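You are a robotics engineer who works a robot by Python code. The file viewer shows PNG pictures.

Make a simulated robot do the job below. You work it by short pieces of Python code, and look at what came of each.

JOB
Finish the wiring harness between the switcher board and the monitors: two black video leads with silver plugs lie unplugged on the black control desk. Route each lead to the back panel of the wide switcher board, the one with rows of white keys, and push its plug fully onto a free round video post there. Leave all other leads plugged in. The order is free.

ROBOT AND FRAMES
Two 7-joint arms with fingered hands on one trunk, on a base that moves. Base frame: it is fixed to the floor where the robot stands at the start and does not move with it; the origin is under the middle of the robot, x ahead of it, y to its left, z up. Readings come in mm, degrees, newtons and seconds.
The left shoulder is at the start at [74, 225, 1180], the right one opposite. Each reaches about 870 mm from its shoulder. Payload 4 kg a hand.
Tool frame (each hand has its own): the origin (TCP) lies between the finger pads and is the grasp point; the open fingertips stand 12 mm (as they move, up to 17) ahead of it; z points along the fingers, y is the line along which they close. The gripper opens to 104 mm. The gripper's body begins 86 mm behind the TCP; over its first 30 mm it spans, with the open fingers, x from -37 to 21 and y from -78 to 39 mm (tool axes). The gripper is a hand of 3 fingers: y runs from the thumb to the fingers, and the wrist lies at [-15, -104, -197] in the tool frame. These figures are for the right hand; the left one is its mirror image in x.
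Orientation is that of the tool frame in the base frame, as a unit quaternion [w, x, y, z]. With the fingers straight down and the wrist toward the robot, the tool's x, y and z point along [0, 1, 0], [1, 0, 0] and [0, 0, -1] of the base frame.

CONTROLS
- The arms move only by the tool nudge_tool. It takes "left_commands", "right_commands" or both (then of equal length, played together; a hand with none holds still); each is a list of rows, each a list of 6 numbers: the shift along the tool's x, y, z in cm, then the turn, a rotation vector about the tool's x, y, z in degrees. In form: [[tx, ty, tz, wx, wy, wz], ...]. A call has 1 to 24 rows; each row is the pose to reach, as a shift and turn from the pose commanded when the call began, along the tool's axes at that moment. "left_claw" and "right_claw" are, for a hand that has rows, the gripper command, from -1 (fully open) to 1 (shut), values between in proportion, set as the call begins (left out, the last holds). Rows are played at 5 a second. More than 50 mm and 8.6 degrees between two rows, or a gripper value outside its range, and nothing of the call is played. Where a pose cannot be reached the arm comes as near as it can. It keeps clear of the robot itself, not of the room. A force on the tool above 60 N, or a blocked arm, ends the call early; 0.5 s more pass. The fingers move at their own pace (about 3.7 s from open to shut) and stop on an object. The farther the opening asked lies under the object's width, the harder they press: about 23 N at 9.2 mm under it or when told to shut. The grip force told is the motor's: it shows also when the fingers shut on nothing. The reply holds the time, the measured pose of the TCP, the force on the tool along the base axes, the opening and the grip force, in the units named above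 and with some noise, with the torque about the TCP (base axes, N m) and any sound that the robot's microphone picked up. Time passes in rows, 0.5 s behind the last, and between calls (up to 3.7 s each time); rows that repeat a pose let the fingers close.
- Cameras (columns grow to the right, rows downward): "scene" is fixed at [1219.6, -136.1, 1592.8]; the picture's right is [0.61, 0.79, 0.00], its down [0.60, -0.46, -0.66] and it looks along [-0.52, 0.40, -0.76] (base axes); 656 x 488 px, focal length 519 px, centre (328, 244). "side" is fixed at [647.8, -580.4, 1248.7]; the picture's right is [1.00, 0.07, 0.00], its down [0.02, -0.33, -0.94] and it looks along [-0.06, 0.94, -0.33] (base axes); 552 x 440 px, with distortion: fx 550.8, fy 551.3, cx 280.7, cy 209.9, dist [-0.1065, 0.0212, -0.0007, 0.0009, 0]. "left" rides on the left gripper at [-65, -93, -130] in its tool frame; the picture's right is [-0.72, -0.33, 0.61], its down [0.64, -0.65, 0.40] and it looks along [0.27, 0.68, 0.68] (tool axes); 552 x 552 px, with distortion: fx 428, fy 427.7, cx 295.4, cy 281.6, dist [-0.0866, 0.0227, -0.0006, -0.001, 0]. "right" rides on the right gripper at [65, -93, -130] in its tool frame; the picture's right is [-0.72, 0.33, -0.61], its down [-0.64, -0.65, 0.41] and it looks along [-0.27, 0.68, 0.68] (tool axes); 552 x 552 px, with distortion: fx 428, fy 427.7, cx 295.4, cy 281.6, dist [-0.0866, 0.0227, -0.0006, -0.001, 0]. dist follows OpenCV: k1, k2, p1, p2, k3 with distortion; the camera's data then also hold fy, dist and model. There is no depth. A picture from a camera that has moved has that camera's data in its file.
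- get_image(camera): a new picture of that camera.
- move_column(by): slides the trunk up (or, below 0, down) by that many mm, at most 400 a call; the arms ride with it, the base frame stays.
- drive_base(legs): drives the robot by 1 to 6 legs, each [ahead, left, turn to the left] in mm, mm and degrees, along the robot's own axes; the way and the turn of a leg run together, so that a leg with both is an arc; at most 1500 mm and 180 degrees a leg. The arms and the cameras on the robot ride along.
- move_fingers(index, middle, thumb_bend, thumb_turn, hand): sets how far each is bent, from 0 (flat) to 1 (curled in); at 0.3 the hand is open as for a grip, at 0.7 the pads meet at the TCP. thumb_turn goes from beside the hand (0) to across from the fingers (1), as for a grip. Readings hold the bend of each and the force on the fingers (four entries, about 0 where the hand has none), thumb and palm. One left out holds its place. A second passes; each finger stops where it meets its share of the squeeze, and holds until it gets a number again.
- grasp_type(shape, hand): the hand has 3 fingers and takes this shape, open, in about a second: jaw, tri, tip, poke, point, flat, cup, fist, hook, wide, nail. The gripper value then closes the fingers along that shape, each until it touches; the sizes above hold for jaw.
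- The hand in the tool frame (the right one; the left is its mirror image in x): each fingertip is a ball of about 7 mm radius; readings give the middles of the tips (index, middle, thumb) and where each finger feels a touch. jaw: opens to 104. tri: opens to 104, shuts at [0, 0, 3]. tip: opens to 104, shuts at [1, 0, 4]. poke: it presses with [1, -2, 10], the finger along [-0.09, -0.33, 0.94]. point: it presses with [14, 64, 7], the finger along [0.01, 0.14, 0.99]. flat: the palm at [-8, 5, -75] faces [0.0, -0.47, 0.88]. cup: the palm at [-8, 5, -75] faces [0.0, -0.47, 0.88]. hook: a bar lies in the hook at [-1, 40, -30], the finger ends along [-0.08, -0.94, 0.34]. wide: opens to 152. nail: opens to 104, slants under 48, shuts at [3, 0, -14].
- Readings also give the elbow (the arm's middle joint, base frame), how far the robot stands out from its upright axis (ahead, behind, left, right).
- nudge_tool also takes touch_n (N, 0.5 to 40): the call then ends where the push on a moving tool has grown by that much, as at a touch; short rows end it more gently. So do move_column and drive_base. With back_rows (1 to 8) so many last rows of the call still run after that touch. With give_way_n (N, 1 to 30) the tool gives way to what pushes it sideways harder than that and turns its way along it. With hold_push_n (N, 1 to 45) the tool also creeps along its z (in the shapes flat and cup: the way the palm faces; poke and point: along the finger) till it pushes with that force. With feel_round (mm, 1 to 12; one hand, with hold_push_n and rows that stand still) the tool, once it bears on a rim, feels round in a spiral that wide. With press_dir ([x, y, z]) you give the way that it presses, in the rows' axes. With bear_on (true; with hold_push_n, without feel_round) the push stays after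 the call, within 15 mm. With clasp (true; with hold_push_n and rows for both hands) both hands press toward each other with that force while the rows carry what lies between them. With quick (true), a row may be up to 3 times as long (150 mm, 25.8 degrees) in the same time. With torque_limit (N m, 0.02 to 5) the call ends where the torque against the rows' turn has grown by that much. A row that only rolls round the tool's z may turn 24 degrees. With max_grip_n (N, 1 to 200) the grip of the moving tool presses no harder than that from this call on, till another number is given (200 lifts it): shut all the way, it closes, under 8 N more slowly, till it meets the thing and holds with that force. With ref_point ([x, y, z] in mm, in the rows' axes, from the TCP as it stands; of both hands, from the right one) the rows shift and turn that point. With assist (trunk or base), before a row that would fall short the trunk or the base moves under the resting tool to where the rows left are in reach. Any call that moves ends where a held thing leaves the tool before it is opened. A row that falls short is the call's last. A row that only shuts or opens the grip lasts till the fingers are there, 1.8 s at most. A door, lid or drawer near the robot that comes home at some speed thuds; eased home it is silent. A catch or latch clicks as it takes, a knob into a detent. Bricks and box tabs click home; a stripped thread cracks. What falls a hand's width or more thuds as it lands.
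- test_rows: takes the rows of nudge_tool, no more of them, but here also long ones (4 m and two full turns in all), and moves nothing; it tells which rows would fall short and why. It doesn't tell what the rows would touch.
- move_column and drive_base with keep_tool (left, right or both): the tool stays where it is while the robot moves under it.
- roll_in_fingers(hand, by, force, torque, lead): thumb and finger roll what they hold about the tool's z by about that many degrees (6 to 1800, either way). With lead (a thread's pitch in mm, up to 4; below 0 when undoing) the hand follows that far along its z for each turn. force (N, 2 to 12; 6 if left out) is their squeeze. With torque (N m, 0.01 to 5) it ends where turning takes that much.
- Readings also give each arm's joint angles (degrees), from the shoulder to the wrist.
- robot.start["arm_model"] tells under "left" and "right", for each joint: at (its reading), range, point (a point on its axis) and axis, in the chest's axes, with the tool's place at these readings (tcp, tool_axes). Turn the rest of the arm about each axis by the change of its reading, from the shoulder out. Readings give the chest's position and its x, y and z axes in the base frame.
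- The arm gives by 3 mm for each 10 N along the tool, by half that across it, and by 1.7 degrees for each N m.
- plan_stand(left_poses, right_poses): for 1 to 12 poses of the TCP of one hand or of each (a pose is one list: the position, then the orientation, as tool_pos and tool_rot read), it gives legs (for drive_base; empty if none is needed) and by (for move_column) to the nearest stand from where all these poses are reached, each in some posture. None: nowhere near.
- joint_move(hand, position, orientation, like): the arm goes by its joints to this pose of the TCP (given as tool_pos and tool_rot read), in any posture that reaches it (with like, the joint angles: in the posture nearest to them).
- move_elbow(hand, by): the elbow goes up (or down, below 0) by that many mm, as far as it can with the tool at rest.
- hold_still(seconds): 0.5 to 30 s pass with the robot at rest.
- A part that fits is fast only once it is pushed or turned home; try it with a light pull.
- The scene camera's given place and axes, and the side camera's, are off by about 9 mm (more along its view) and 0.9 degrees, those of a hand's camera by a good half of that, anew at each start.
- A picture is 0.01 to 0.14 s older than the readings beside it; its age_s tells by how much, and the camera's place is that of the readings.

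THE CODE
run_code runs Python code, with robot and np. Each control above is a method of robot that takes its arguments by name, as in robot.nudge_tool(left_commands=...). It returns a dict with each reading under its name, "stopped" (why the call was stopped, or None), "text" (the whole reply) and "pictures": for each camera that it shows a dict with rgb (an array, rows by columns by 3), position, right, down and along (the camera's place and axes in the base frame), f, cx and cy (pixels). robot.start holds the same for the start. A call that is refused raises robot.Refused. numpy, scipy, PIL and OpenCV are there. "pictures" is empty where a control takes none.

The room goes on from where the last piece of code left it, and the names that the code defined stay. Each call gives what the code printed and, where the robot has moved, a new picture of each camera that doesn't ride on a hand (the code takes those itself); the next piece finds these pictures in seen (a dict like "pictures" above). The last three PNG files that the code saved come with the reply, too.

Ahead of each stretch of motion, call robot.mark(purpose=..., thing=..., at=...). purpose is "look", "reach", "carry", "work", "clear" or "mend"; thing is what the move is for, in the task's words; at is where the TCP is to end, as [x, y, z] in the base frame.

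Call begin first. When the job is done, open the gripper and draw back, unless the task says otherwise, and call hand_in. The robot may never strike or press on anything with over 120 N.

Request:
begin()

```text
The code runs in /workdir/runs/start0.
time_s: 0.0
left_tool_pos: [474.1, 380.2, 1088.5]
left_tool_rot: [0.0, 0.706, 0.708, -0.001]
left_force: [-0.8, -0.8, -0.2]
left_ft_torque: [-0.01, 0.02, 0.0]
left_opening: 103.6
left_grip_force: 0.1
left_shape: jaw
left_bend: [0.3, 0.3, 0.3, 0.97]
left_finger forces: [0.0, 0.0, 0.0, 0.0, 0.0, 0.0]
left_fingertips: [[-5.6, 58.0, 2.7], [10.1, 58.7, 4.2], [-0.5, -59.1, 2.8]]
left_joint angles: [12.2, 74.4, 18.1, 123.7, 72.2, -92.1, 30.7]
left_elbow: [136.8, 533.5, 1111.1]
right_tool_pos: [441.7, 3.7, 1069.8]
right_tool_rot: [0.0, 0.707, 0.707, -0.001]
right_force: [0.1, 0.0, -0.3]
right_ft_torque: [0.04, 0.0, 0.0]
right_opening: 103.7
right_grip_force: 0.0
right_shape: jaw
right_bend: [0.3, 0.3, 0.3, 0.97]
right_finger forces: [0.1, 0.0, 0.1, 0.0, 0.1, 0.0]
right_fingertips: [[6.2, 57.9, 2.8], [-11.4, 59.2, 3.5], [-0.2, -59.3, 1.8]]
right_joint angles: [78.4, 36.9, -53.3, 129.1, 58.3, -112.8, 93.9]
right_elbow: [398.9, -316.6, 1176.8]
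trunk travel left (down, up): [-594.0, 346.0]
robot x, y, heading: [-1.7, 0.6, 0.1]
stands out: [550.0, 323.0, 611.0, 383.0]
chest position: [2.0, 2.1, 1178.1]
chest axes: [[1.0, 0.0, -0.0022], [0.0, 1.0, -0.0015], [0.0022, 0.0015, 1.0]]
at 0 s; pictures: scene, side
```

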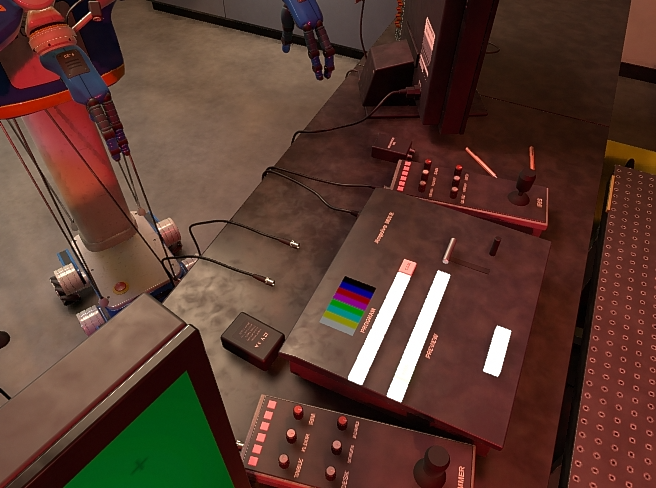

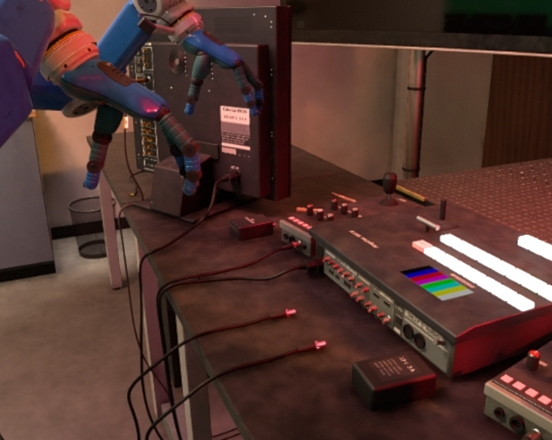

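```python
from PIL import Image
import cv2
print(robot.start.keys())
P={}
for c in ['scene','side','left','right']:
    r=robot.get_image(camera=c)
    p=r['pictures'][c]; P[c]=p
    print(c,{k:v for k,v in p.items() if k!='rgb'})
def save(p,name,box=None,s=1):
    im=Image.fromarray(p['rgb'] if isinstance(p,dict) else p)
    if box: im=im.crop(box)
    im=im.resize((int(im.width*s),int(im.height*s)),Image.BICUBIC)
    im.save(name)
save(P['side'],'a.png',(260,220,480,400),5)
save(P['left'],'b.png',None,1.6)
save(P['right'],'c.png',None,1.6)
print(robot.start['arm_model'])
```

```text
dict_keys(['stopped', 'text', 'time_s', 'left_tool_pos', 'left_tool_rot', 'left_force', 'left_ft_torque', 'left_opening', 'left_grip_force', 'left_shape', 'left_bend', 'left_finger forces', 'left_fingertips', 'left_joint angles', 'left_elbow', 'right_tool_pos', 'right_tool_rot', 'right_force', 'right_ft_torque', 'right_opening', 'right_grip_force', 'right_shape', 'right_bend', 'right_finger forces', 'right_fingertips', 'right_joint angles', 'right_elbow', 'trunk travel left (down, up)', 'robot x, y, heading', 'stands out', 'chest position', 'chest axes', 'pictures', 'arm_model'])
scene {'position': array([1219.6, -136.1, 1592.8]), 'right': array([0.6096, 0.7927, 0.    ]), 'down': array([ 0.5985, -0.4602, -0.6557]), 'along': array([-0.5198,  0.3997, -0.755 ]), 'f': 519.0, 'cx': 328.0, 'cy': 244.0, 'age_s': 0.117}
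side {'position': array([ 647.8, -580.4, 1248.7]), 'right': array([0.9979, 0.0652, 0.    ]), 'down': array([ 0.0218, -0.3334, -0.9425]), 'along': array([-0.0614,  0.9405, -0.3341]), 'f': 550.8, 'cx': 280.7, 'cy': 209.9, 'fy': 551.3, 'dist': array([-0.1065,  0.0212, -0.0007,  0.0009,  0.    ]), 'model': 'radial', 'age_s': 0.102}
left {'position': array([ 381.7,  316.2, 1216.8]), 'right': array([-0.3256, -0.7198, -0.613 ]), 'down': array([-0.654 ,  0.6398, -0.4037]), 'along': array([ 0.6828,  0.2695, -0.679 ]), 'f': 428.0, 'cx': 295.4, 'cy': 281.6, 'fy': 427.7, 'dist': array([-0.0866,  0.0227, -0.0006, -0.001 ,  0.    ]), 'model': 'radial', 'age_s': 0.116}
right {'position': array([ 349.4,   70. , 1198.4]), 'right': array([ 0.3281, -0.7178,  0.614 ]), 'down': array([-0.6524, -0.6423, -0.4022]), 'along': array([ 0.6831, -0.2686, -0.6791]), 'f': 428.0, 'cx': 295.4, 'cy': 281.6, 'fy': 427.7, 'dist': array([-0.0866,  0.0227, -0.0006, -0.001 ,  0.    ]), 'model': 'radial', 'age_s': 0.117}
{'left': {'at': [12.17, 74.41, 18.13, 123.66, 72.16, -92.09, 30.71], 'range': [[-66.0, 170.0], [-23.0, 147.0], [-147.0, 147.0], [2.0, 144.0], [-164.0, 164.0], [-115.0, 115.0], [-172.0, 172.0]], 'point': [[67.4, 153.2, 1.3], [71.8, 223.0, 1.8], [82.8, 315.2, -22.7], [134.6, 531.0, -65.3], [219.9, 503.1, -7.5], [364.1, 391.9, 111.6], [397.4, 392.0, 67.8]], 'axis': [[0.0007, -0.9549, -0.297], [0.9771, -0.0626, 0.2034], [-0.1147, -0.96, 0.2554], [0.4745, -0.2788, -0.835], [-0.6629, 0.5109, -0.5473], [-0.406, -0.8595, -0.3106], [-0.6045, -0.0023, 0.7966]], 'slides': [False, False, False, False, False, False, False], 'tcp': [469.2, 377.3, -85.4], 'tool_axes': [[-0.001, 1.0, 0.0021], [1.0, 0.0009, 0.0034], [0.0034, 0.0021, -1.0]]}, 'right': {'at': [78.45, 36.87, -53.3, 129.09, 58.31, -112.78, 93.9],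 'range': [[-66.0, 170.0], [-23.0, 147.0], [-147.0, 147.0], [2.0, 144.0], [-164.0, 164.0], [-115.0, 115.0], [-172.0, 172.0]], 'point': [[67.4, -156.8, 0.8], [87.6, -221.9, 16.5], [176.2, -258.2, 8.9], [394.4, -316.4, -0.2], [394.1, -214.4, 31.3], [332.2, -14.4, 90.6], [365.5, -14.3, 46.8]], 'axis': [[-0.0006, -0.9558, 0.2941], [-0.1982, -0.2881, -0.9369], [0.9227, -0.3774, -0.0792], [-0.0388, -0.295, 0.9547], [-0.284, 0.9193, 0.2725], [0.7948, 0.0668, 0.6032], [0.6044, 0.0017, -0.7967]], 'slides': [False, False, False, False, False, False, False], 'tcp': [437.3, 1.1, -106.3], 'tool_axes': [[0.0, 1.0, 0.0022], [1.0, -0.0001, 0.0033], [0.0033, 0.0022, -1.0]]}}
at 0 s; pictures: a.png, b.png, c.png
```

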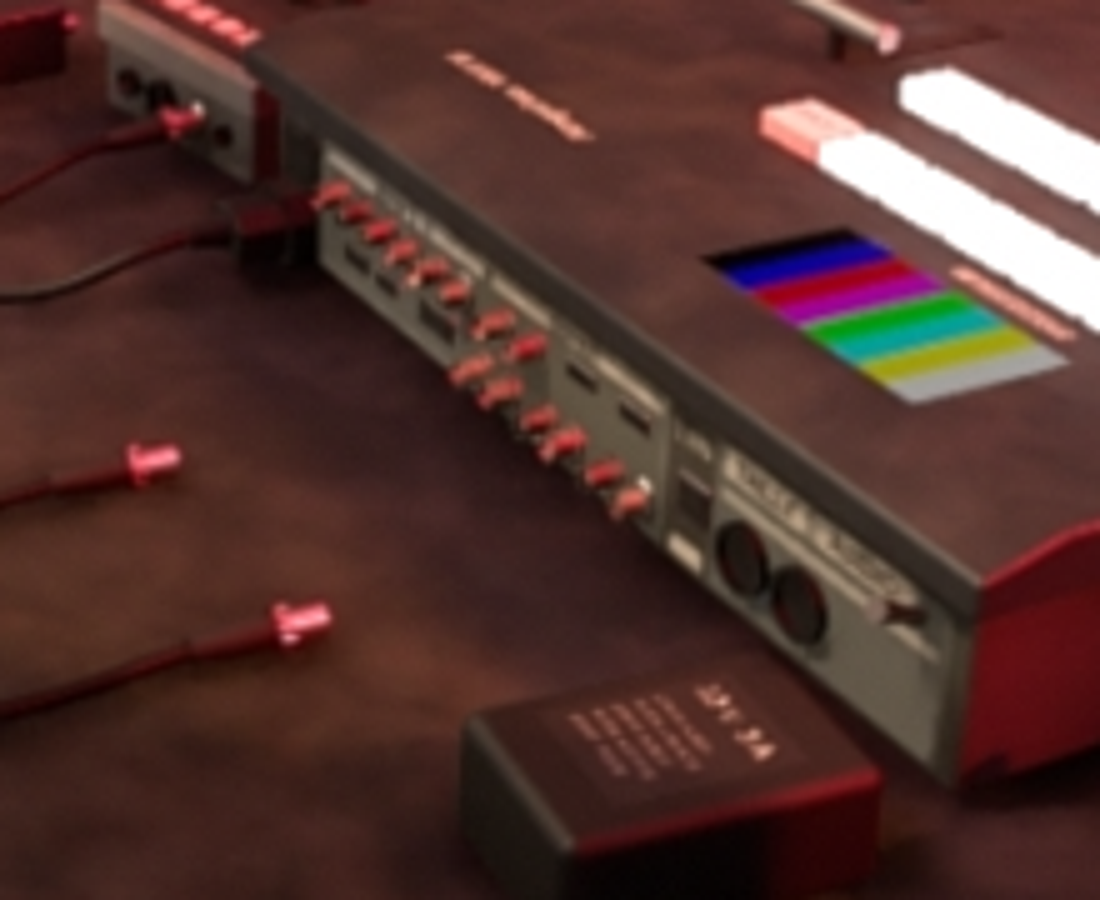

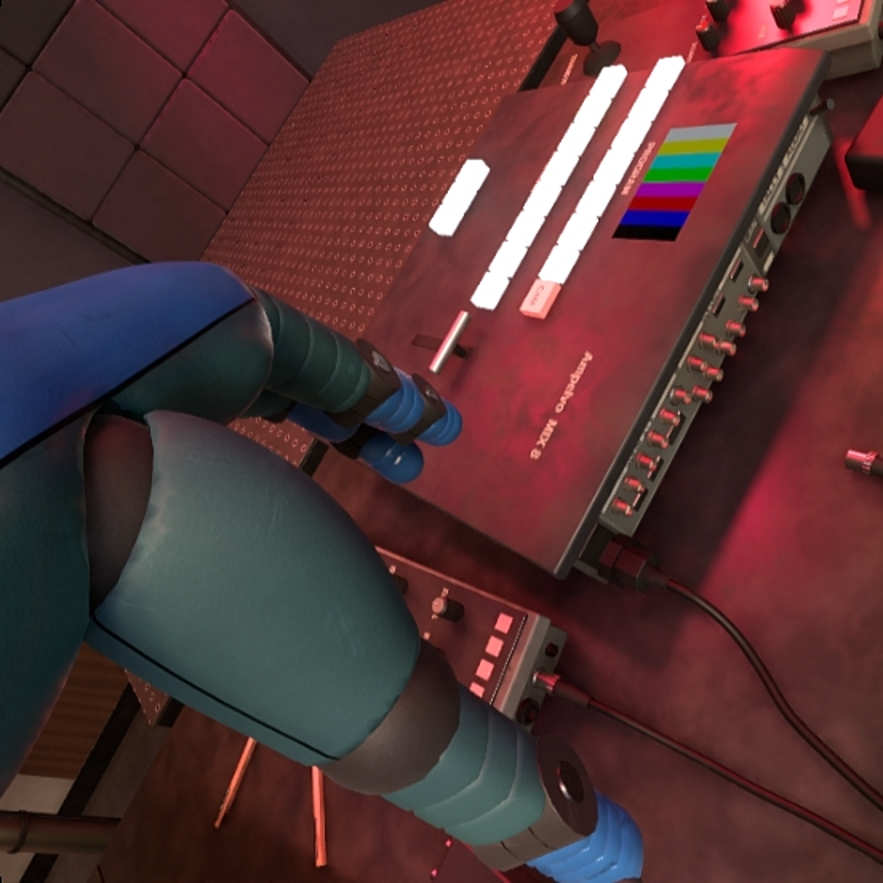

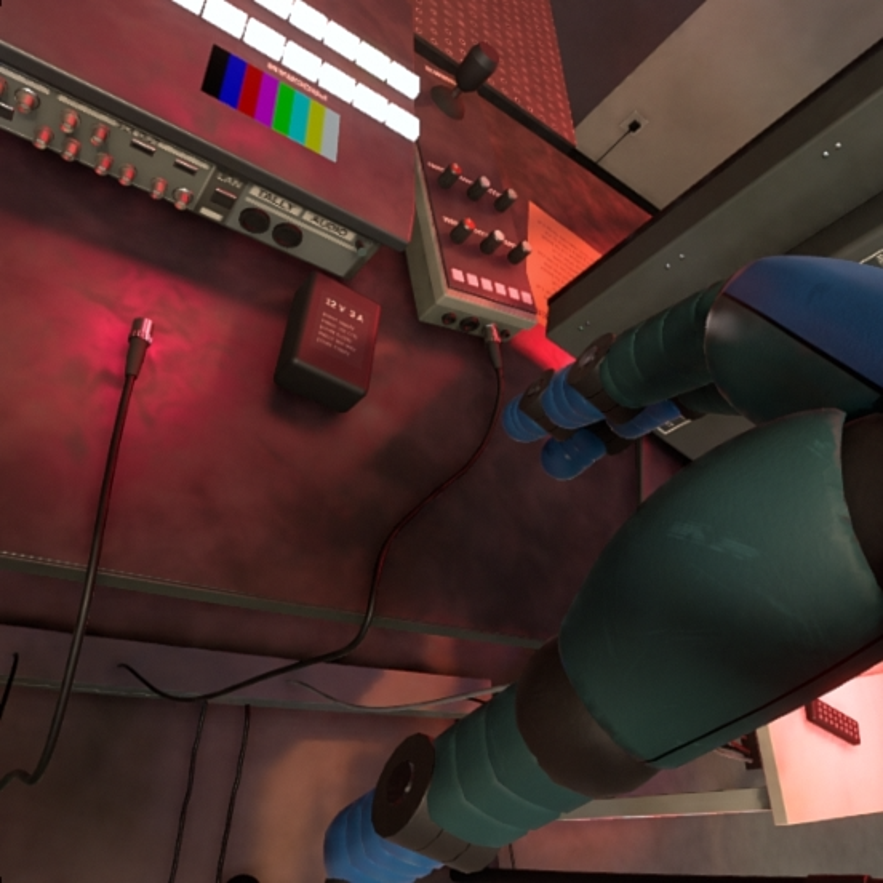

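```python
def grid(p,name,box,s,step=10,gain=1.0,gamma=0.75):
    from PIL import ImageDraw
    a=p['rgb'] if isinstance(p,dict) else p
    a=(255*np.clip((a/255.)*gain,0,1)**gamma).astype(np.uint8)
    im=Image.fromarray(a).crop(box)
    im=im.resize((int(im.width*s),int(im.height*s)),Image.BICUBIC)
    d=ImageDraw.Draw(im)
    for x in range((box[0]//step+1)*step,box[2],step):
        X=(x-box[0]+0.5)*s
        d.line([(X,0),(X,6)],fill=(255,255,0)); d.text((X-8,7),str(x),fill=(255,255,0))
        for y in range((box[1]//step+1)*step,box[3],step):
            Y=(y-box[1]+0.5)*s
            d.point([(X,Y),(X+1,Y),(X,Y+1),(X-1,Y),(X,Y-1)],fill=(0,255,255))
    for y in range((box[1]//step+1)*step,box[3],step):
        Y=(y-box[1]+0.5)*s
        d.line([(0,Y),(6,Y)],fill=(255,255,0)); d.text((8,Y-5),str(y),fill=(255,255,0))
    im.save(name)
def avg(c,n=8):
    ps=[robot.get_image(camera=c)['pictures'][c] for i in range(n)]
    p=dict(ps[-1]); p['rgb']=np.mean([q['rgb'].astype(float) for q in ps],0).round().astype(np.uint8)
    for k in ['position','right','down','along']: p[k]=np.mean([q[k] for q in ps],0)
    return p
P0={c:avg(c) for c in ['scene','side','left','right']}
grid(P0['left'],'a.png',(340,130,552,390),4.5,20)
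grid(P0['right'],'b.png',(0,0,270,250),4.2,20)
grid(P0['scene'],'c.png',(150,160,420,390),4.2,20)
```

```text
at 0 s; pictures: a.png, b.png, c.png
```

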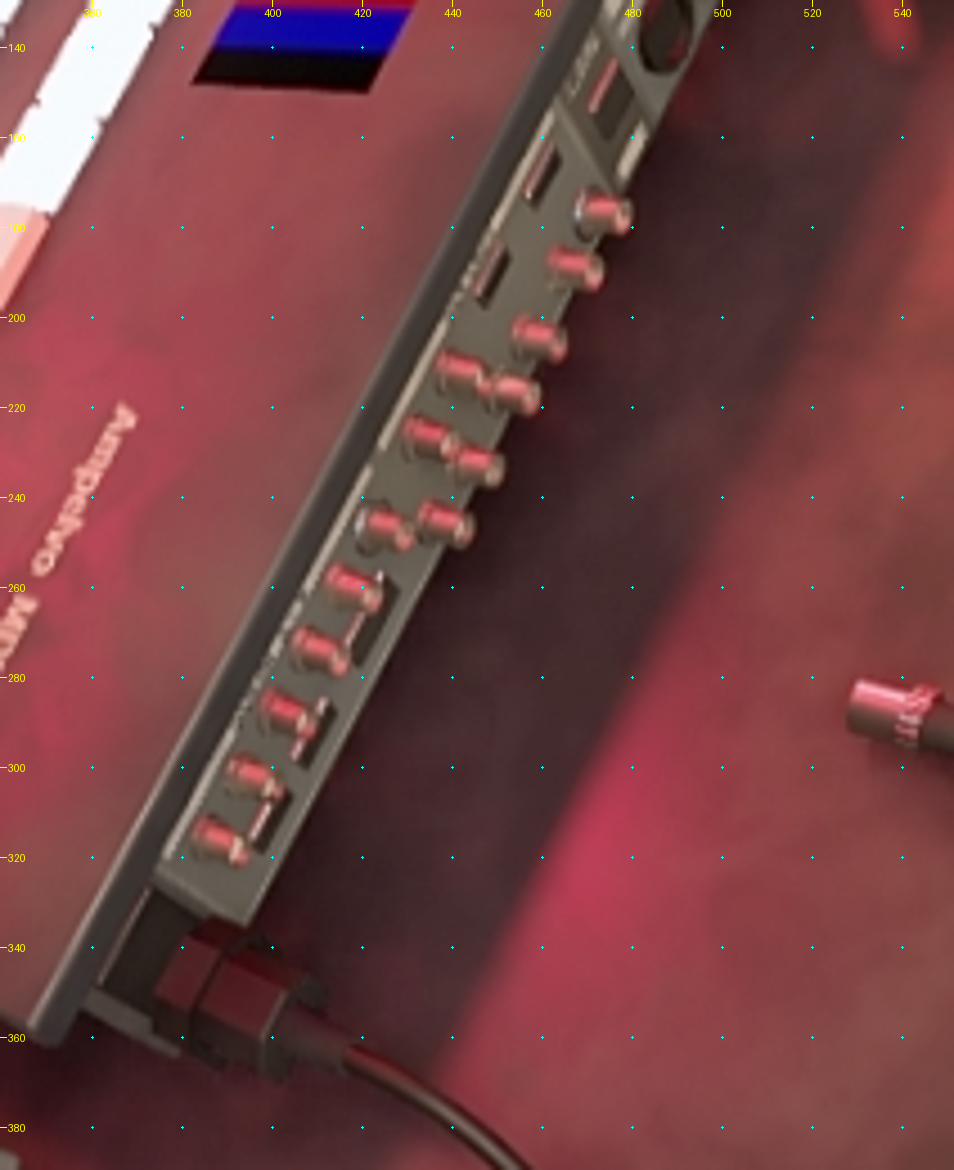

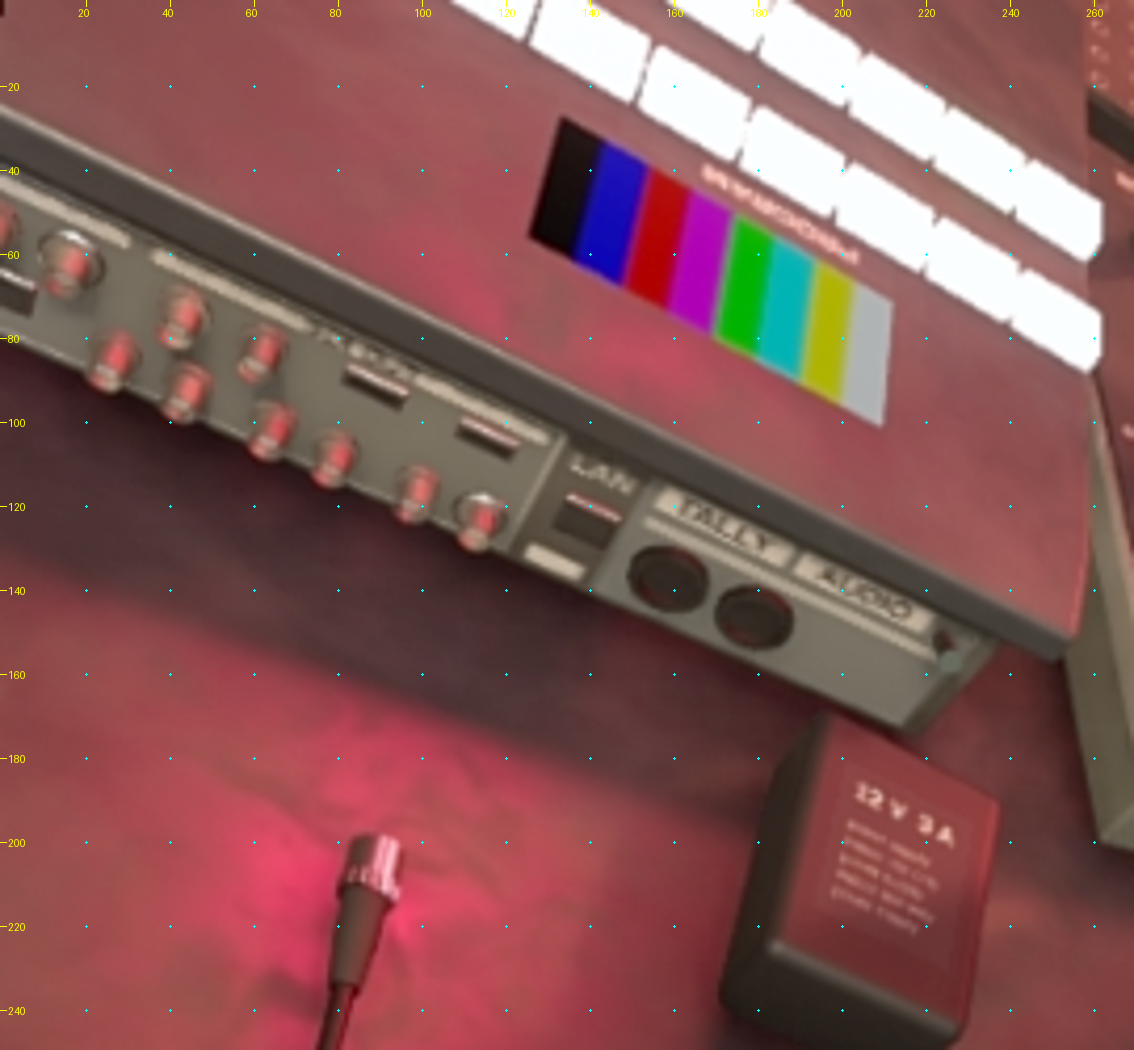

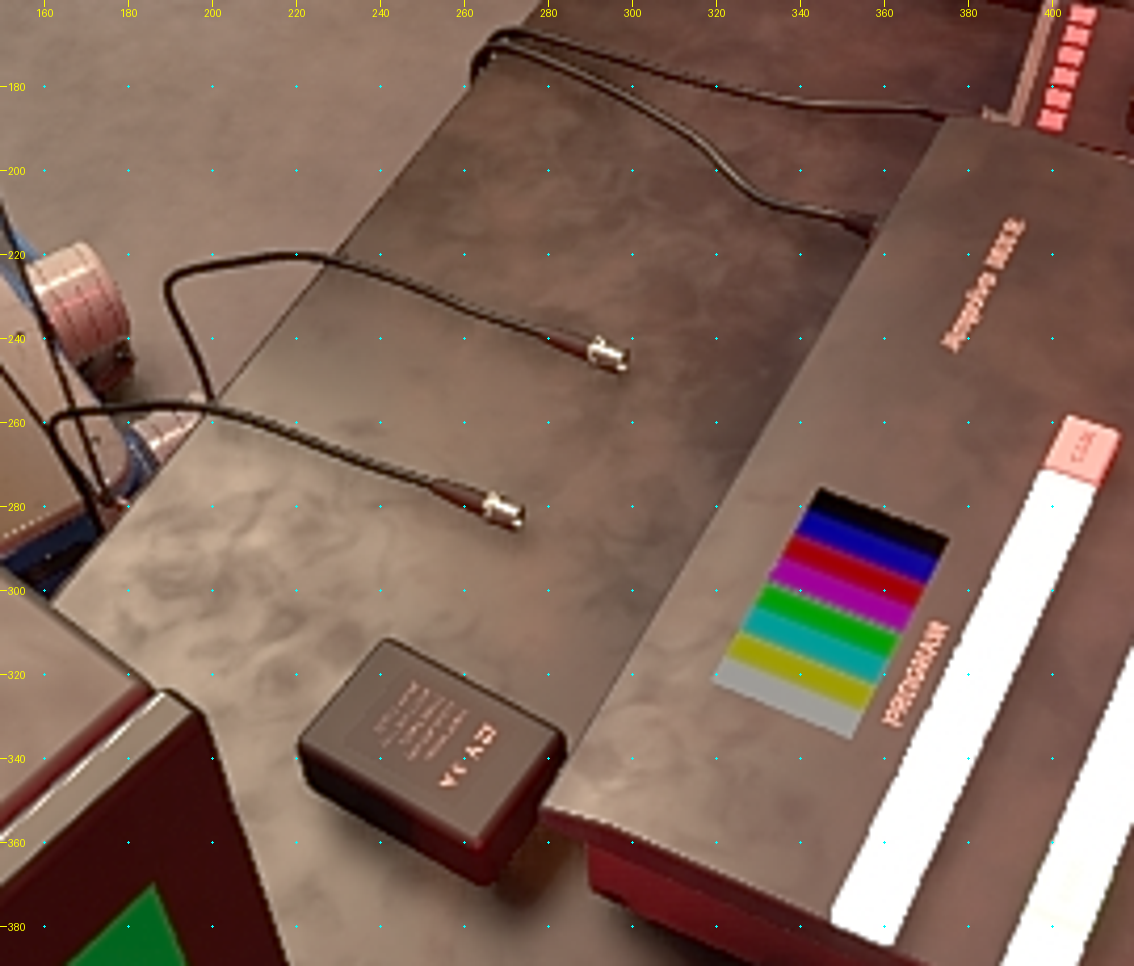

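```python
grid(P0['side'],'a.png',(310,240,410,335),11,10)
grid(P0['side'],'b.png',(250,250,490,420),5,10)
grid(P0['left'],'c.png',(310,20,552,220),5,10)
```

```text
at 0 s; pictures: a.png, b.png, c.png
```

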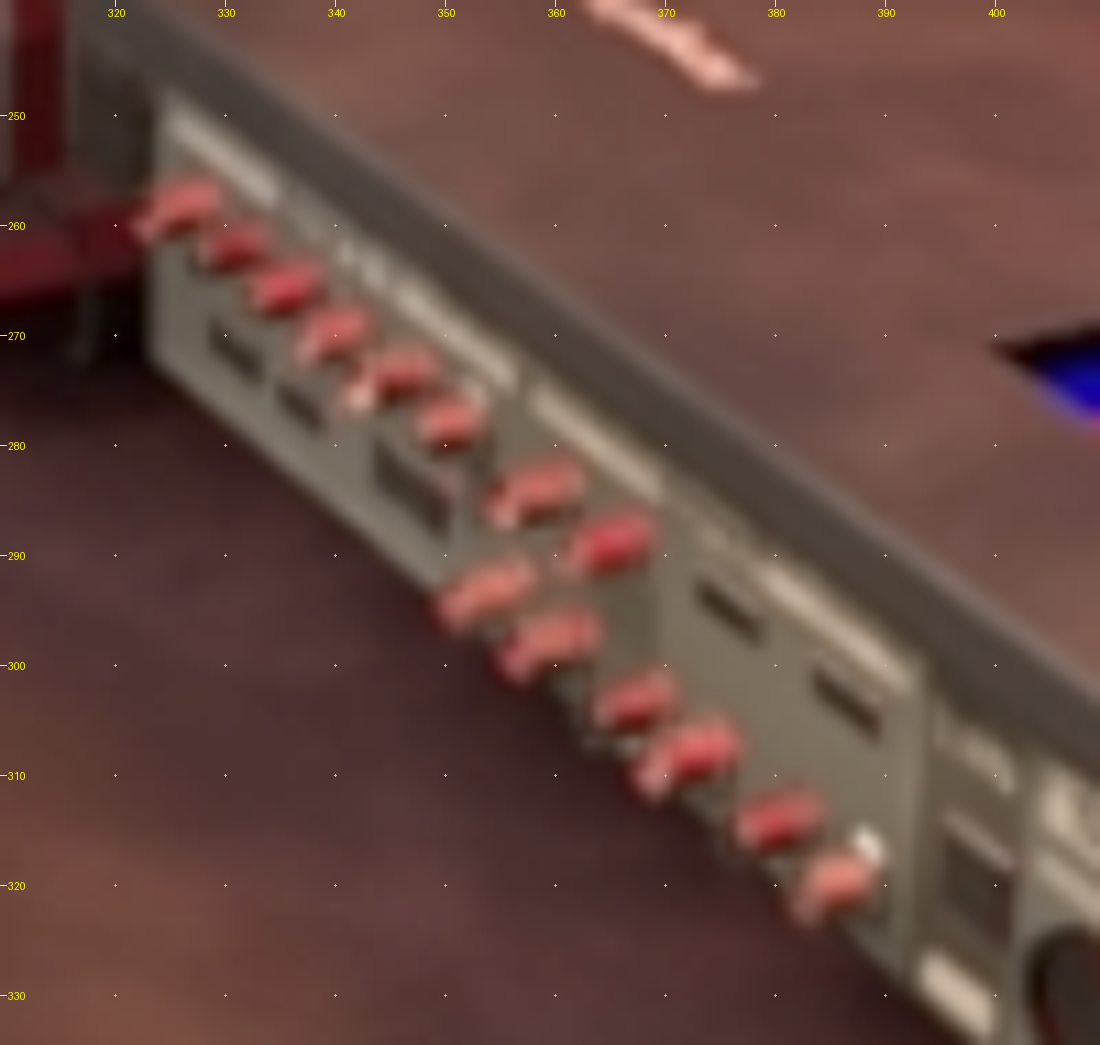

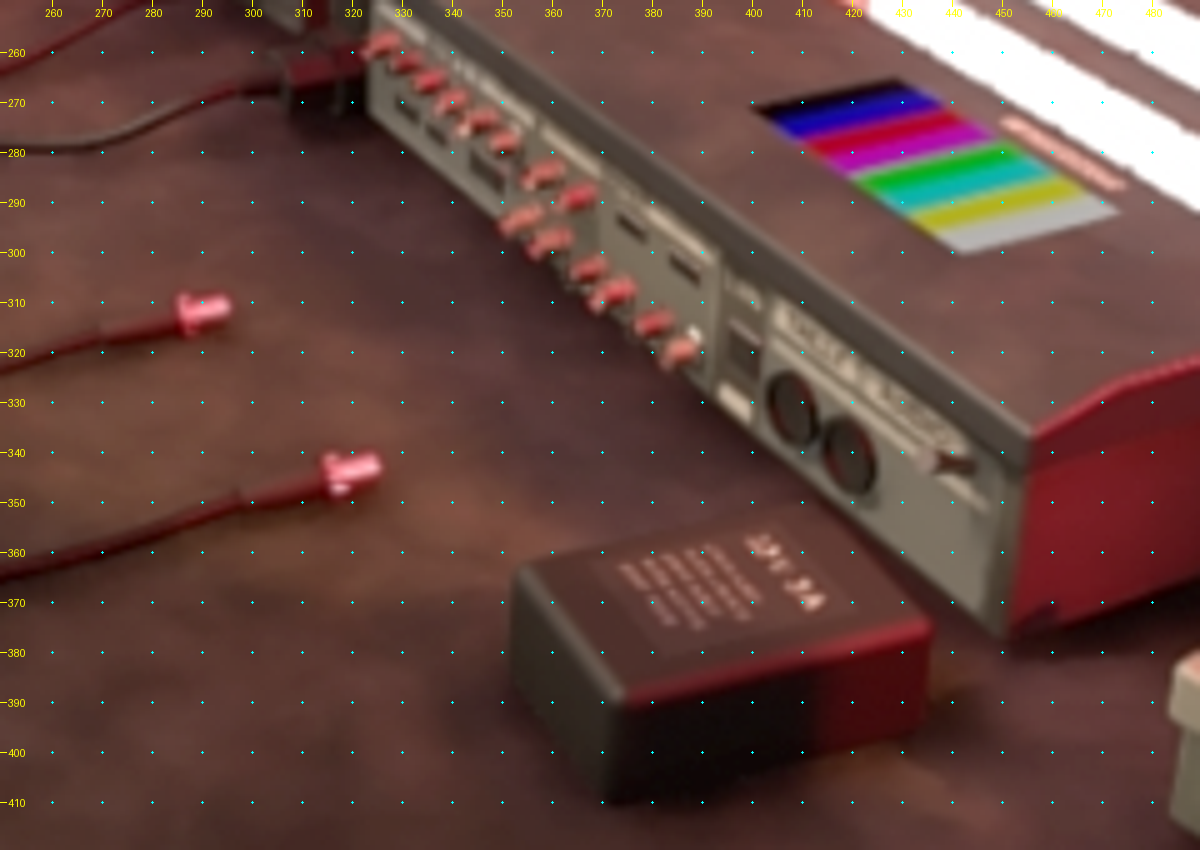

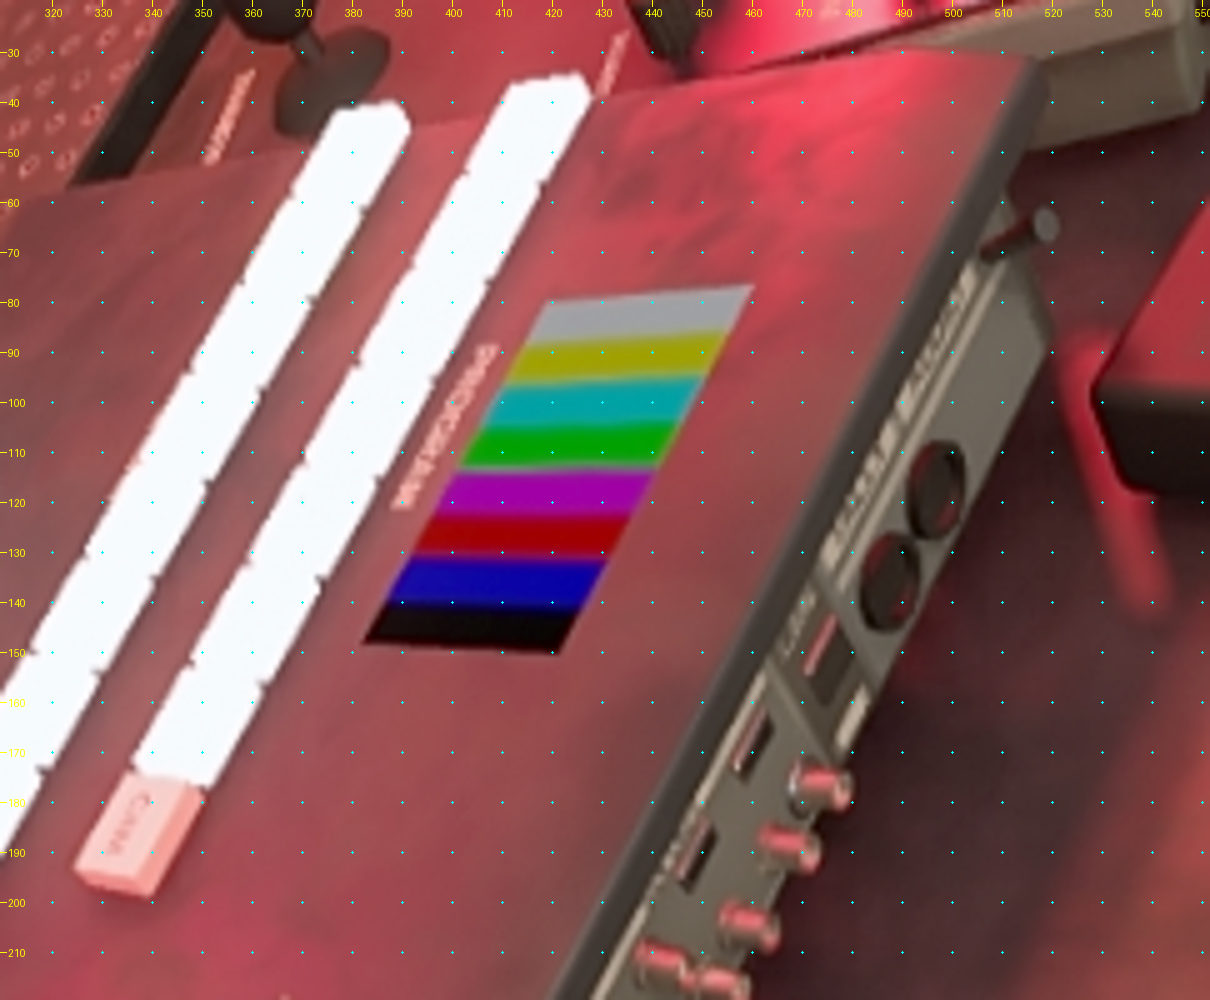

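```python
from scipy.spatial.transform import Rotation as Rot
from scipy.optimize import least_squares
np.set_printoptions(precision=2,suppress=True,linewidth=150)
def camRt(p,corr=None):
    R=np.array([p['right'],p['down'],p['along']]).T
    U,_,Vt=np.linalg.svd(R); R=U@Vt
    t=np.array(p['position'],float)
    if corr is not None:
        t=t+R@corr[:3]; R=R@Rot.from_rotvec(np.radians(corr[3:6])).as_matrix()
    return R,t
def proj(p,X,corr=None):
    R,t=camRt(p,corr); X=np.atleast_2d(X)
    c=(X-t)@R; x=c[:,0]/c[:,2]; y=c[:,1]/c[:,2]
    if 'dist' in p:
        k1,k2,p1,p2,k3=p['dist']; r2=x*x+y*y; f=1+k1*r2+k2*r2*r2+k3*r2**3
        x,y=x*f+2*p1*x*y+p2*(r2+2*x*x), y*f+p1*(r2+2*y*y)+2*p2*x*y
    return np.c_[p['f']*x+p['cx'],p.get('fy',p['f'])*y+p['cy']].squeeze()
def ray(p,uv,corr=None):
    R,t=camRt(p,corr)
    K=np.array([[p['f'],0,p['cx']],[0,p.get('fy',p['f']),p['cy']],[0,0,1]])
    xy=cv2.undistortPointsIter(np.array([[uv]],float),K,np.array(p.get('dist',np.zeros(5)),float),None,None,(3,50,1e-9)).ravel()
    d=R@np.r_[xy,1]; return t,d/np.linalg.norm(d)
def tri(rs):
    A=sum(np.eye(3)-np.outer(d,d) for t,d in rs); b=sum((np.eye(3)-np.outer(d,d))@t for t,d in rs)
    X=np.linalg.solve(A,b); return X,[np.linalg.norm(np.cross(X-t,d)) for t,d in rs]
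def onz(p,uv,z,corr=None):
    t,d=ray(p,uv,corr); return t+d*(z-t[2])/d[2]
obs={
'K1':dict(scene=(344.8,275.5),side=(399.5,271.2),left=(421.3,150.3),right=(125.3,55.8)),
'K2':dict(scene=(375.5,287.8),side=(428.7,265.2),left=(381.7,148),right=(133.2,27)),
'G1':dict(scene=(318.6,321.3),side=(442,300.3),left=(460.3,76.5),right=(209.3,101)),
'G2':dict(scene=(351.7,335.3),side=(474,291.7),left=(419.3,79.7),right=(211.8,71.3)),
'X1':dict(side=(408,331.2),left=(487.3,136),right=(158.5,137.2)),
'X2':dict(side=(419.5,340.6),left=(496.8,117.4),right=(179.1,146.5)),
'Atip':dict(scene=(273.3,282.6),side=(325.2,342.4),right=(89.3,200.5)),
'Btip':dict(scene=(298.2,245.3),side=(295.4,310.7),left=(530,285.7)),
'Aboot':dict(scene=(252.5,274.8),side=(297.3,349.8),right=(81.3,233.5)),
'Bboot':dict(scene=(278.5,239.5),side=(269.5,316.8)),
'corner':dict(scene=(278.3,351.5),side=(455.5,336),left=(516.5,31),right=(255,150.5)),
'br1':dict(scene=(242,312),side=(353.5,363),right=(182.5,224.5)),
'br2':dict(scene=(221,335.5),side=(373.5,389),right=(227.5,244.5)),
'br3':dict(scene=(263,360.5),side=(435,374.5),right=(237,190.5)),
'gnd':dict(side=(435,341.7),left=(518.5,64.5),right=(225.5,157)),
'L6':dict(side=(382.5,321.5),left=(478,178),right=(112.3,127.7)),
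'L5':dict(left=(471.7,190.7),right=(97.5,121)),
'L4':dict(side=(368.6,310),left=(463.6,206.6),right=(78,112.5)),
'L3':dict(left=(457.5,218.2),right=(62.7,106)),
'L2':dict(side=(356.3,299.7),left=(449.3,234.3),right=(42.7,97)),
'L1':dict(side=(350.7,295),left=(442.5,247.7),right=(25,89.7)),
'U8':dict(side=(361.7,290.3),left=(439.3,228.6),right=(60.3,87)),
'U7':dict(side=(355.2,285.7),left=(447,214.5),right=(41.7,79.3)),
'U6':dict(left=(429,249),right=(14.7,66.5)),
'U5':dict(side=(342,275),left=(422.3,262.5)),
'U4':dict(side=(337.4,271),left=(414.7,277)),
'U3':dict(side=(332.8,267),left=(407.5,291)),
'U2':dict(side=(328.3,263),left=(400,304.3)),
'U1':dict(side=(322.8,260),left=(392.3,318.7)),
}
# U7/U8 order in the left picture: rows grow toward +y
obs['U8']['left'],obs['U7']['left']=(447,214.5),(439.3,228.6)
cams=['scene','side','left','right']
names=list(obs)
X0=np.array([tri([ray(P0[c],uv) for c,uv in obs[n].items()])[0] for n in names])
sig={'scene':[5,5,8,.55,.55,.55],'side':[5,5,8,.55,.55,.55],'left':[3,3,4,.3,.3,.3],'right':[3,3,4,.3,.3,.3]}
def res(v):
    C={c:v[6*i:6*i+6] for i,c in enumerate(cams)}; X=v[24:].reshape(-1,3)
    r=[C[c]/sig[c] for c in cams]
    for n,x in zip(names,X):
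        for c,uv in obs[n].items(): r.append((proj(P0[c],x,C[c])-uv)/0.5)
    return np.concatenate(r)
s=least_squares(res,np.r_[np.zeros(24),X0.ravel()],loss='soft_l1')
C={c:s.x[6*i:6*i+6] for i,c in enumerate(cams)}; XX=dict(zip(names,s.x[24:].reshape(-1,3)))
print(C)
for n in names: print(n,XX[n],{c:np.round(proj(P0[c],XX[n],C[c])-uv,1).tolist() for c,uv in obs[n].items()})
```

```text
{'scene': array([ 0.18, -6.05, -4.94,  0.41,  0.18, -0.74]), 'side': array([-7.39, -1.22, -1.33,  0.07, -0.26,  0.39]), 'left': array([-2.16, -1.74,  3.5 ,  0.01, -0.13, -0.01]), 'right': array([-1.05,  2.82,  3.85, -0.2 , -0.11, -0.3 ])}
K1 [777.53 246.87 852.82] {'scene': [-0.2, 0.1], 'side': [-0.2, 0.1], 'left': [-0.4, -0.1], 'right': [-0.1, 0.1]}
K2 [831.29 275.4  851.4 ] {'scene': [0.1, -0.2], 'side': [0.1, -0.0], 'left': [0.0, 0.0], 'right': [0.0, 0.1]}
G1 [828.16 150.42 852.66] {'scene': [-0.1, 0.1], 'side': [0.0, -0.1], 'left': [0.0, 0.0], 'right': [-0.0, -0.0]}
G2 [882.67 179.2  851.89] {'scene': [0.2, -0.2], 'side': [-0.4, 0.4], 'left': [-0.5, -0.1], 'right': [0.2, 0.2]}
X1 [785.28 168.72 786.93] {'side': [-0.1, 0.1], 'left': [0.1, 0.2], 'right': [0.2, -0.2]}
X2 [799.   143.07 786.71] {'side': [-0.1, -0.0], 'left': [-0.0, 0.2], 'right': [0.3, -0.0]}
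Atip [654.51 165.86 764.66] {'scene': [0.2, 0.2], 'side': [-1.4, 0.1], 'right': [0.2, -0.2]}
Btip [603.17 261.71 765.67] {'scene': [-0.2, 0.3], 'side': [-1.3, 0.0], 'left': [-0.3, -0.1]}
Aboot [613.52 143.95 765.11] {'scene': [0.9, 0.0], 'side': [0.0, -0.4], 'right': [0.1, 0.6]}
Bboot [562.44 238.7  765.35] {'scene': [-0.0, -0.4], 'side': [0.2, 0.2]}
corner [830.67  66.6  843.87] {'scene': [0.1, -0.2], 'side': [0.2, -0.0], 'left': [-0.1, -0.2], 'right': [-0.4, 0.5]}
br1 [694.87  71.71 792.66] {'scene': [-0.1, -0.2], 'side': [-0.1, 0.5], 'right': [0.0, -0.4]}
br2 [717.64  14.56 793.7 ] {'scene': [-0.3, 0.5], 'side': [-0.2, -0.1], 'right': [-0.1, -0.2]}
br3 [804.24  48.39 794.09] {'scene': [-0.2, 0.1], 'side': [0.1, -0.1], 'right': [-0.2, 0.1]}
gnd [809.3   89.16 819.86] {'side': [0.1, -0.0], 'left': [0.2, 0.2], 'right': [0.2, -0.2]}
L6 [751.07 213.53 777.43] {'side': [0.1, -0.3], 'left': [0.1, 0.2], 'right': [0.1, 0.1]}
L5 [742.44 229.86 777.69] {'left': [-0.0, -0.0], 'right': [-0.0, 0.0]}
L4 [731.53 250.25 777.56] {'side': [0.3, -0.2], 'left': [0.1, 0.0], 'right': [-0.1, 0.1]}
L3 [723.3  265.39 778.02] {'left': [0.1, 0.3], 'right': [0.2, -0.2]}
L2 [712.95 285.3  777.75] {'side': [0.5, -0.2], 'left': [0.2, 0.0], 'right': [-0.1, -0.0]}
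L1 [703.9  301.73 777.72] {'side': [0.4, -0.0], 'left': [0.4, 0.0], 'right': [-0.1, -0.2]}
U8 [719.59 273.42 802.47] {'side': [-0.1, -0.0], 'left': [-0.3, -0.2], 'right': [-0.2, 0.3]}
U7 [710.22 290.58 802.28] {'side': [0.4, -0.0], 'left': [0.4, -0.0], 'right': [-0.1, -0.2]}
U6 [697.91 315.11 801.98] {'left': [-0.1, -0.2], 'right': [-0.2, 0.1]}
U5 [687.95 330.86 803.02] {'side': [0.1, -0.1], 'left': [0.1, 0.0]}
U4 [679.69 348.01 802.32] {'side': [-0.1, 0.1], 'left': [-0.1, -0.1]}
U3 [671.09 364.26 802.34] {'side': [-0.3, 0.2], 'left': [-0.2, -0.1]}
U2 [662.81 380.02 803.14] {'side': [-0.3, 0.2], 'left': [-0.2, -0.1]}
U1 [653.82 396.57 802.71] {'side': [0.4, -0.3], 'left': [0.2, 0.1]}
at 0 s; pictures: none, as the robot has not moved
```

```python
pts=np.array([XX[k] for k in XX if k[0] in 'LU'])
u,s_,vt=np.linalg.svd(pts[:,:2]-pts[:,:2].mean(0)); b=vt[0]*np.sign(vt[0][1]); 
bv=np.r_[b,0]; nv=np.array([b[1],-b[0],0]); Z=np.array([0,0,1.]); F=np.array([nv,bv,Z]).T
print('yaw',np.degrees(np.arctan2(nv[1],nv[0])))
for n in names: print(n,XX[n]@F)
def rect(p,corr,o,e1,e2,r1,r2,s):
    u=np.arange(r1[0],r1[1],1/s*np.sign(r1[1]-r1[0])); v=np.arange(r2[0],r2[1],1/s*np.sign(r2[1]-r2[0]))
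    U,V=np.meshgrid(u,v); X=o+U.reshape(-1,1)*e1+V.reshape(-1,1)*e2
    uv=proj(p,X,corr).astype(np.float32)
    return cv2.remap(p['rgb'],uv[:,0].reshape(U.shape),uv[:,1].reshape(U.shape),cv2.INTER_CUBIC)
for n,o in dict(lidL_top=dict(left=(346,357),scene=(374,187.5)),
  panelBL=dict(left=(394,335),side=(323,272)),
  panelBR=dict(left=(519,89),side=(446,373),right=(214,172)),
  lanB=dict(left=(477,170),side=(391.5,327),right=(120,131.5)),
  L6base=dict(left=(471,176.5),right=(114.3,121.5),side=(387.3,319.3)),
  U6base=dict(left=(422.5,246.5),right=(16.7,60.5),side=(352,277))).items():
    X,e=tri([ray(P0[c],uv,C[c]) for c,uv in o.items()]); print(n,X@F,np.round(e,1))
grid(P0['right'],'a.png',(60,185,120,250),14,10)
grid(P0['right'],'b.png',(0,40,135,140),9,10)
grid(P0['scene'],'c.png',(20,0,360,180),3.6,20)
```

```text
yaw 27.972931583693644
K1 [ 802.49 -146.68  852.82]
K2 [ 863.34 -146.7   851.4 ]
G1 [ 801.96 -255.61  852.66]
G2 [ 863.6  -255.76  851.89]
X1 [ 772.68 -219.33  786.93]
X2 [ 772.76 -248.42  786.71]
Atip [ 655.84 -160.52  764.66]
Btip [655.46 -51.79 765.67]
Aboot [ 609.36 -160.65  765.11]
Bboot [608.69 -53.   765.35]
corner [ 764.86 -330.81  843.87]
br1 [ 647.32 -262.6   792.66]
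br2 [ 640.63 -323.75  793.7 ]
br3 [ 732.98 -334.5   794.09]
gnd [ 756.57 -300.86  819.86]
L6 [ 763.48 -163.71  777.43]
L5 [ 763.51 -145.24  777.69]
L4 [ 763.44 -122.11  777.56]
L3 [ 763.28 -104.88  778.02]
L2 [763.48 -82.44 777.75]
L1 [763.19 -63.69 777.72]
U8 [763.77 -96.05 802.47]
U7 [763.54 -76.5  802.28]
U6 [764.18 -49.06 801.98]
U5 [762.77 -30.48 803.02]
U4 [763.51 -11.46 802.32]
U3 [763.54   6.93 802.34]
U2 [763.63  24.73 803.14]
U1 [763.44  43.57 802.71]
lidL_top [762.17 105.63 846.26] [1.3 1.3]
panelBL [771.61  56.63 769.54] [1. 1.]
panelBR [ 774.56 -311.07  767.62] [0.3 0.1 0.2]
lanB [ 772.16 -176.46  771.2 ] [2.5 0.4 2.8]
L6base [ 772.67 -163.82  779.16] [0.1 0.4 0.4]
U6base [772.12 -48.87 804.56] [0.3 0.4 0.7]
at 0 s; pictures: a.png, b.png, c.png
```

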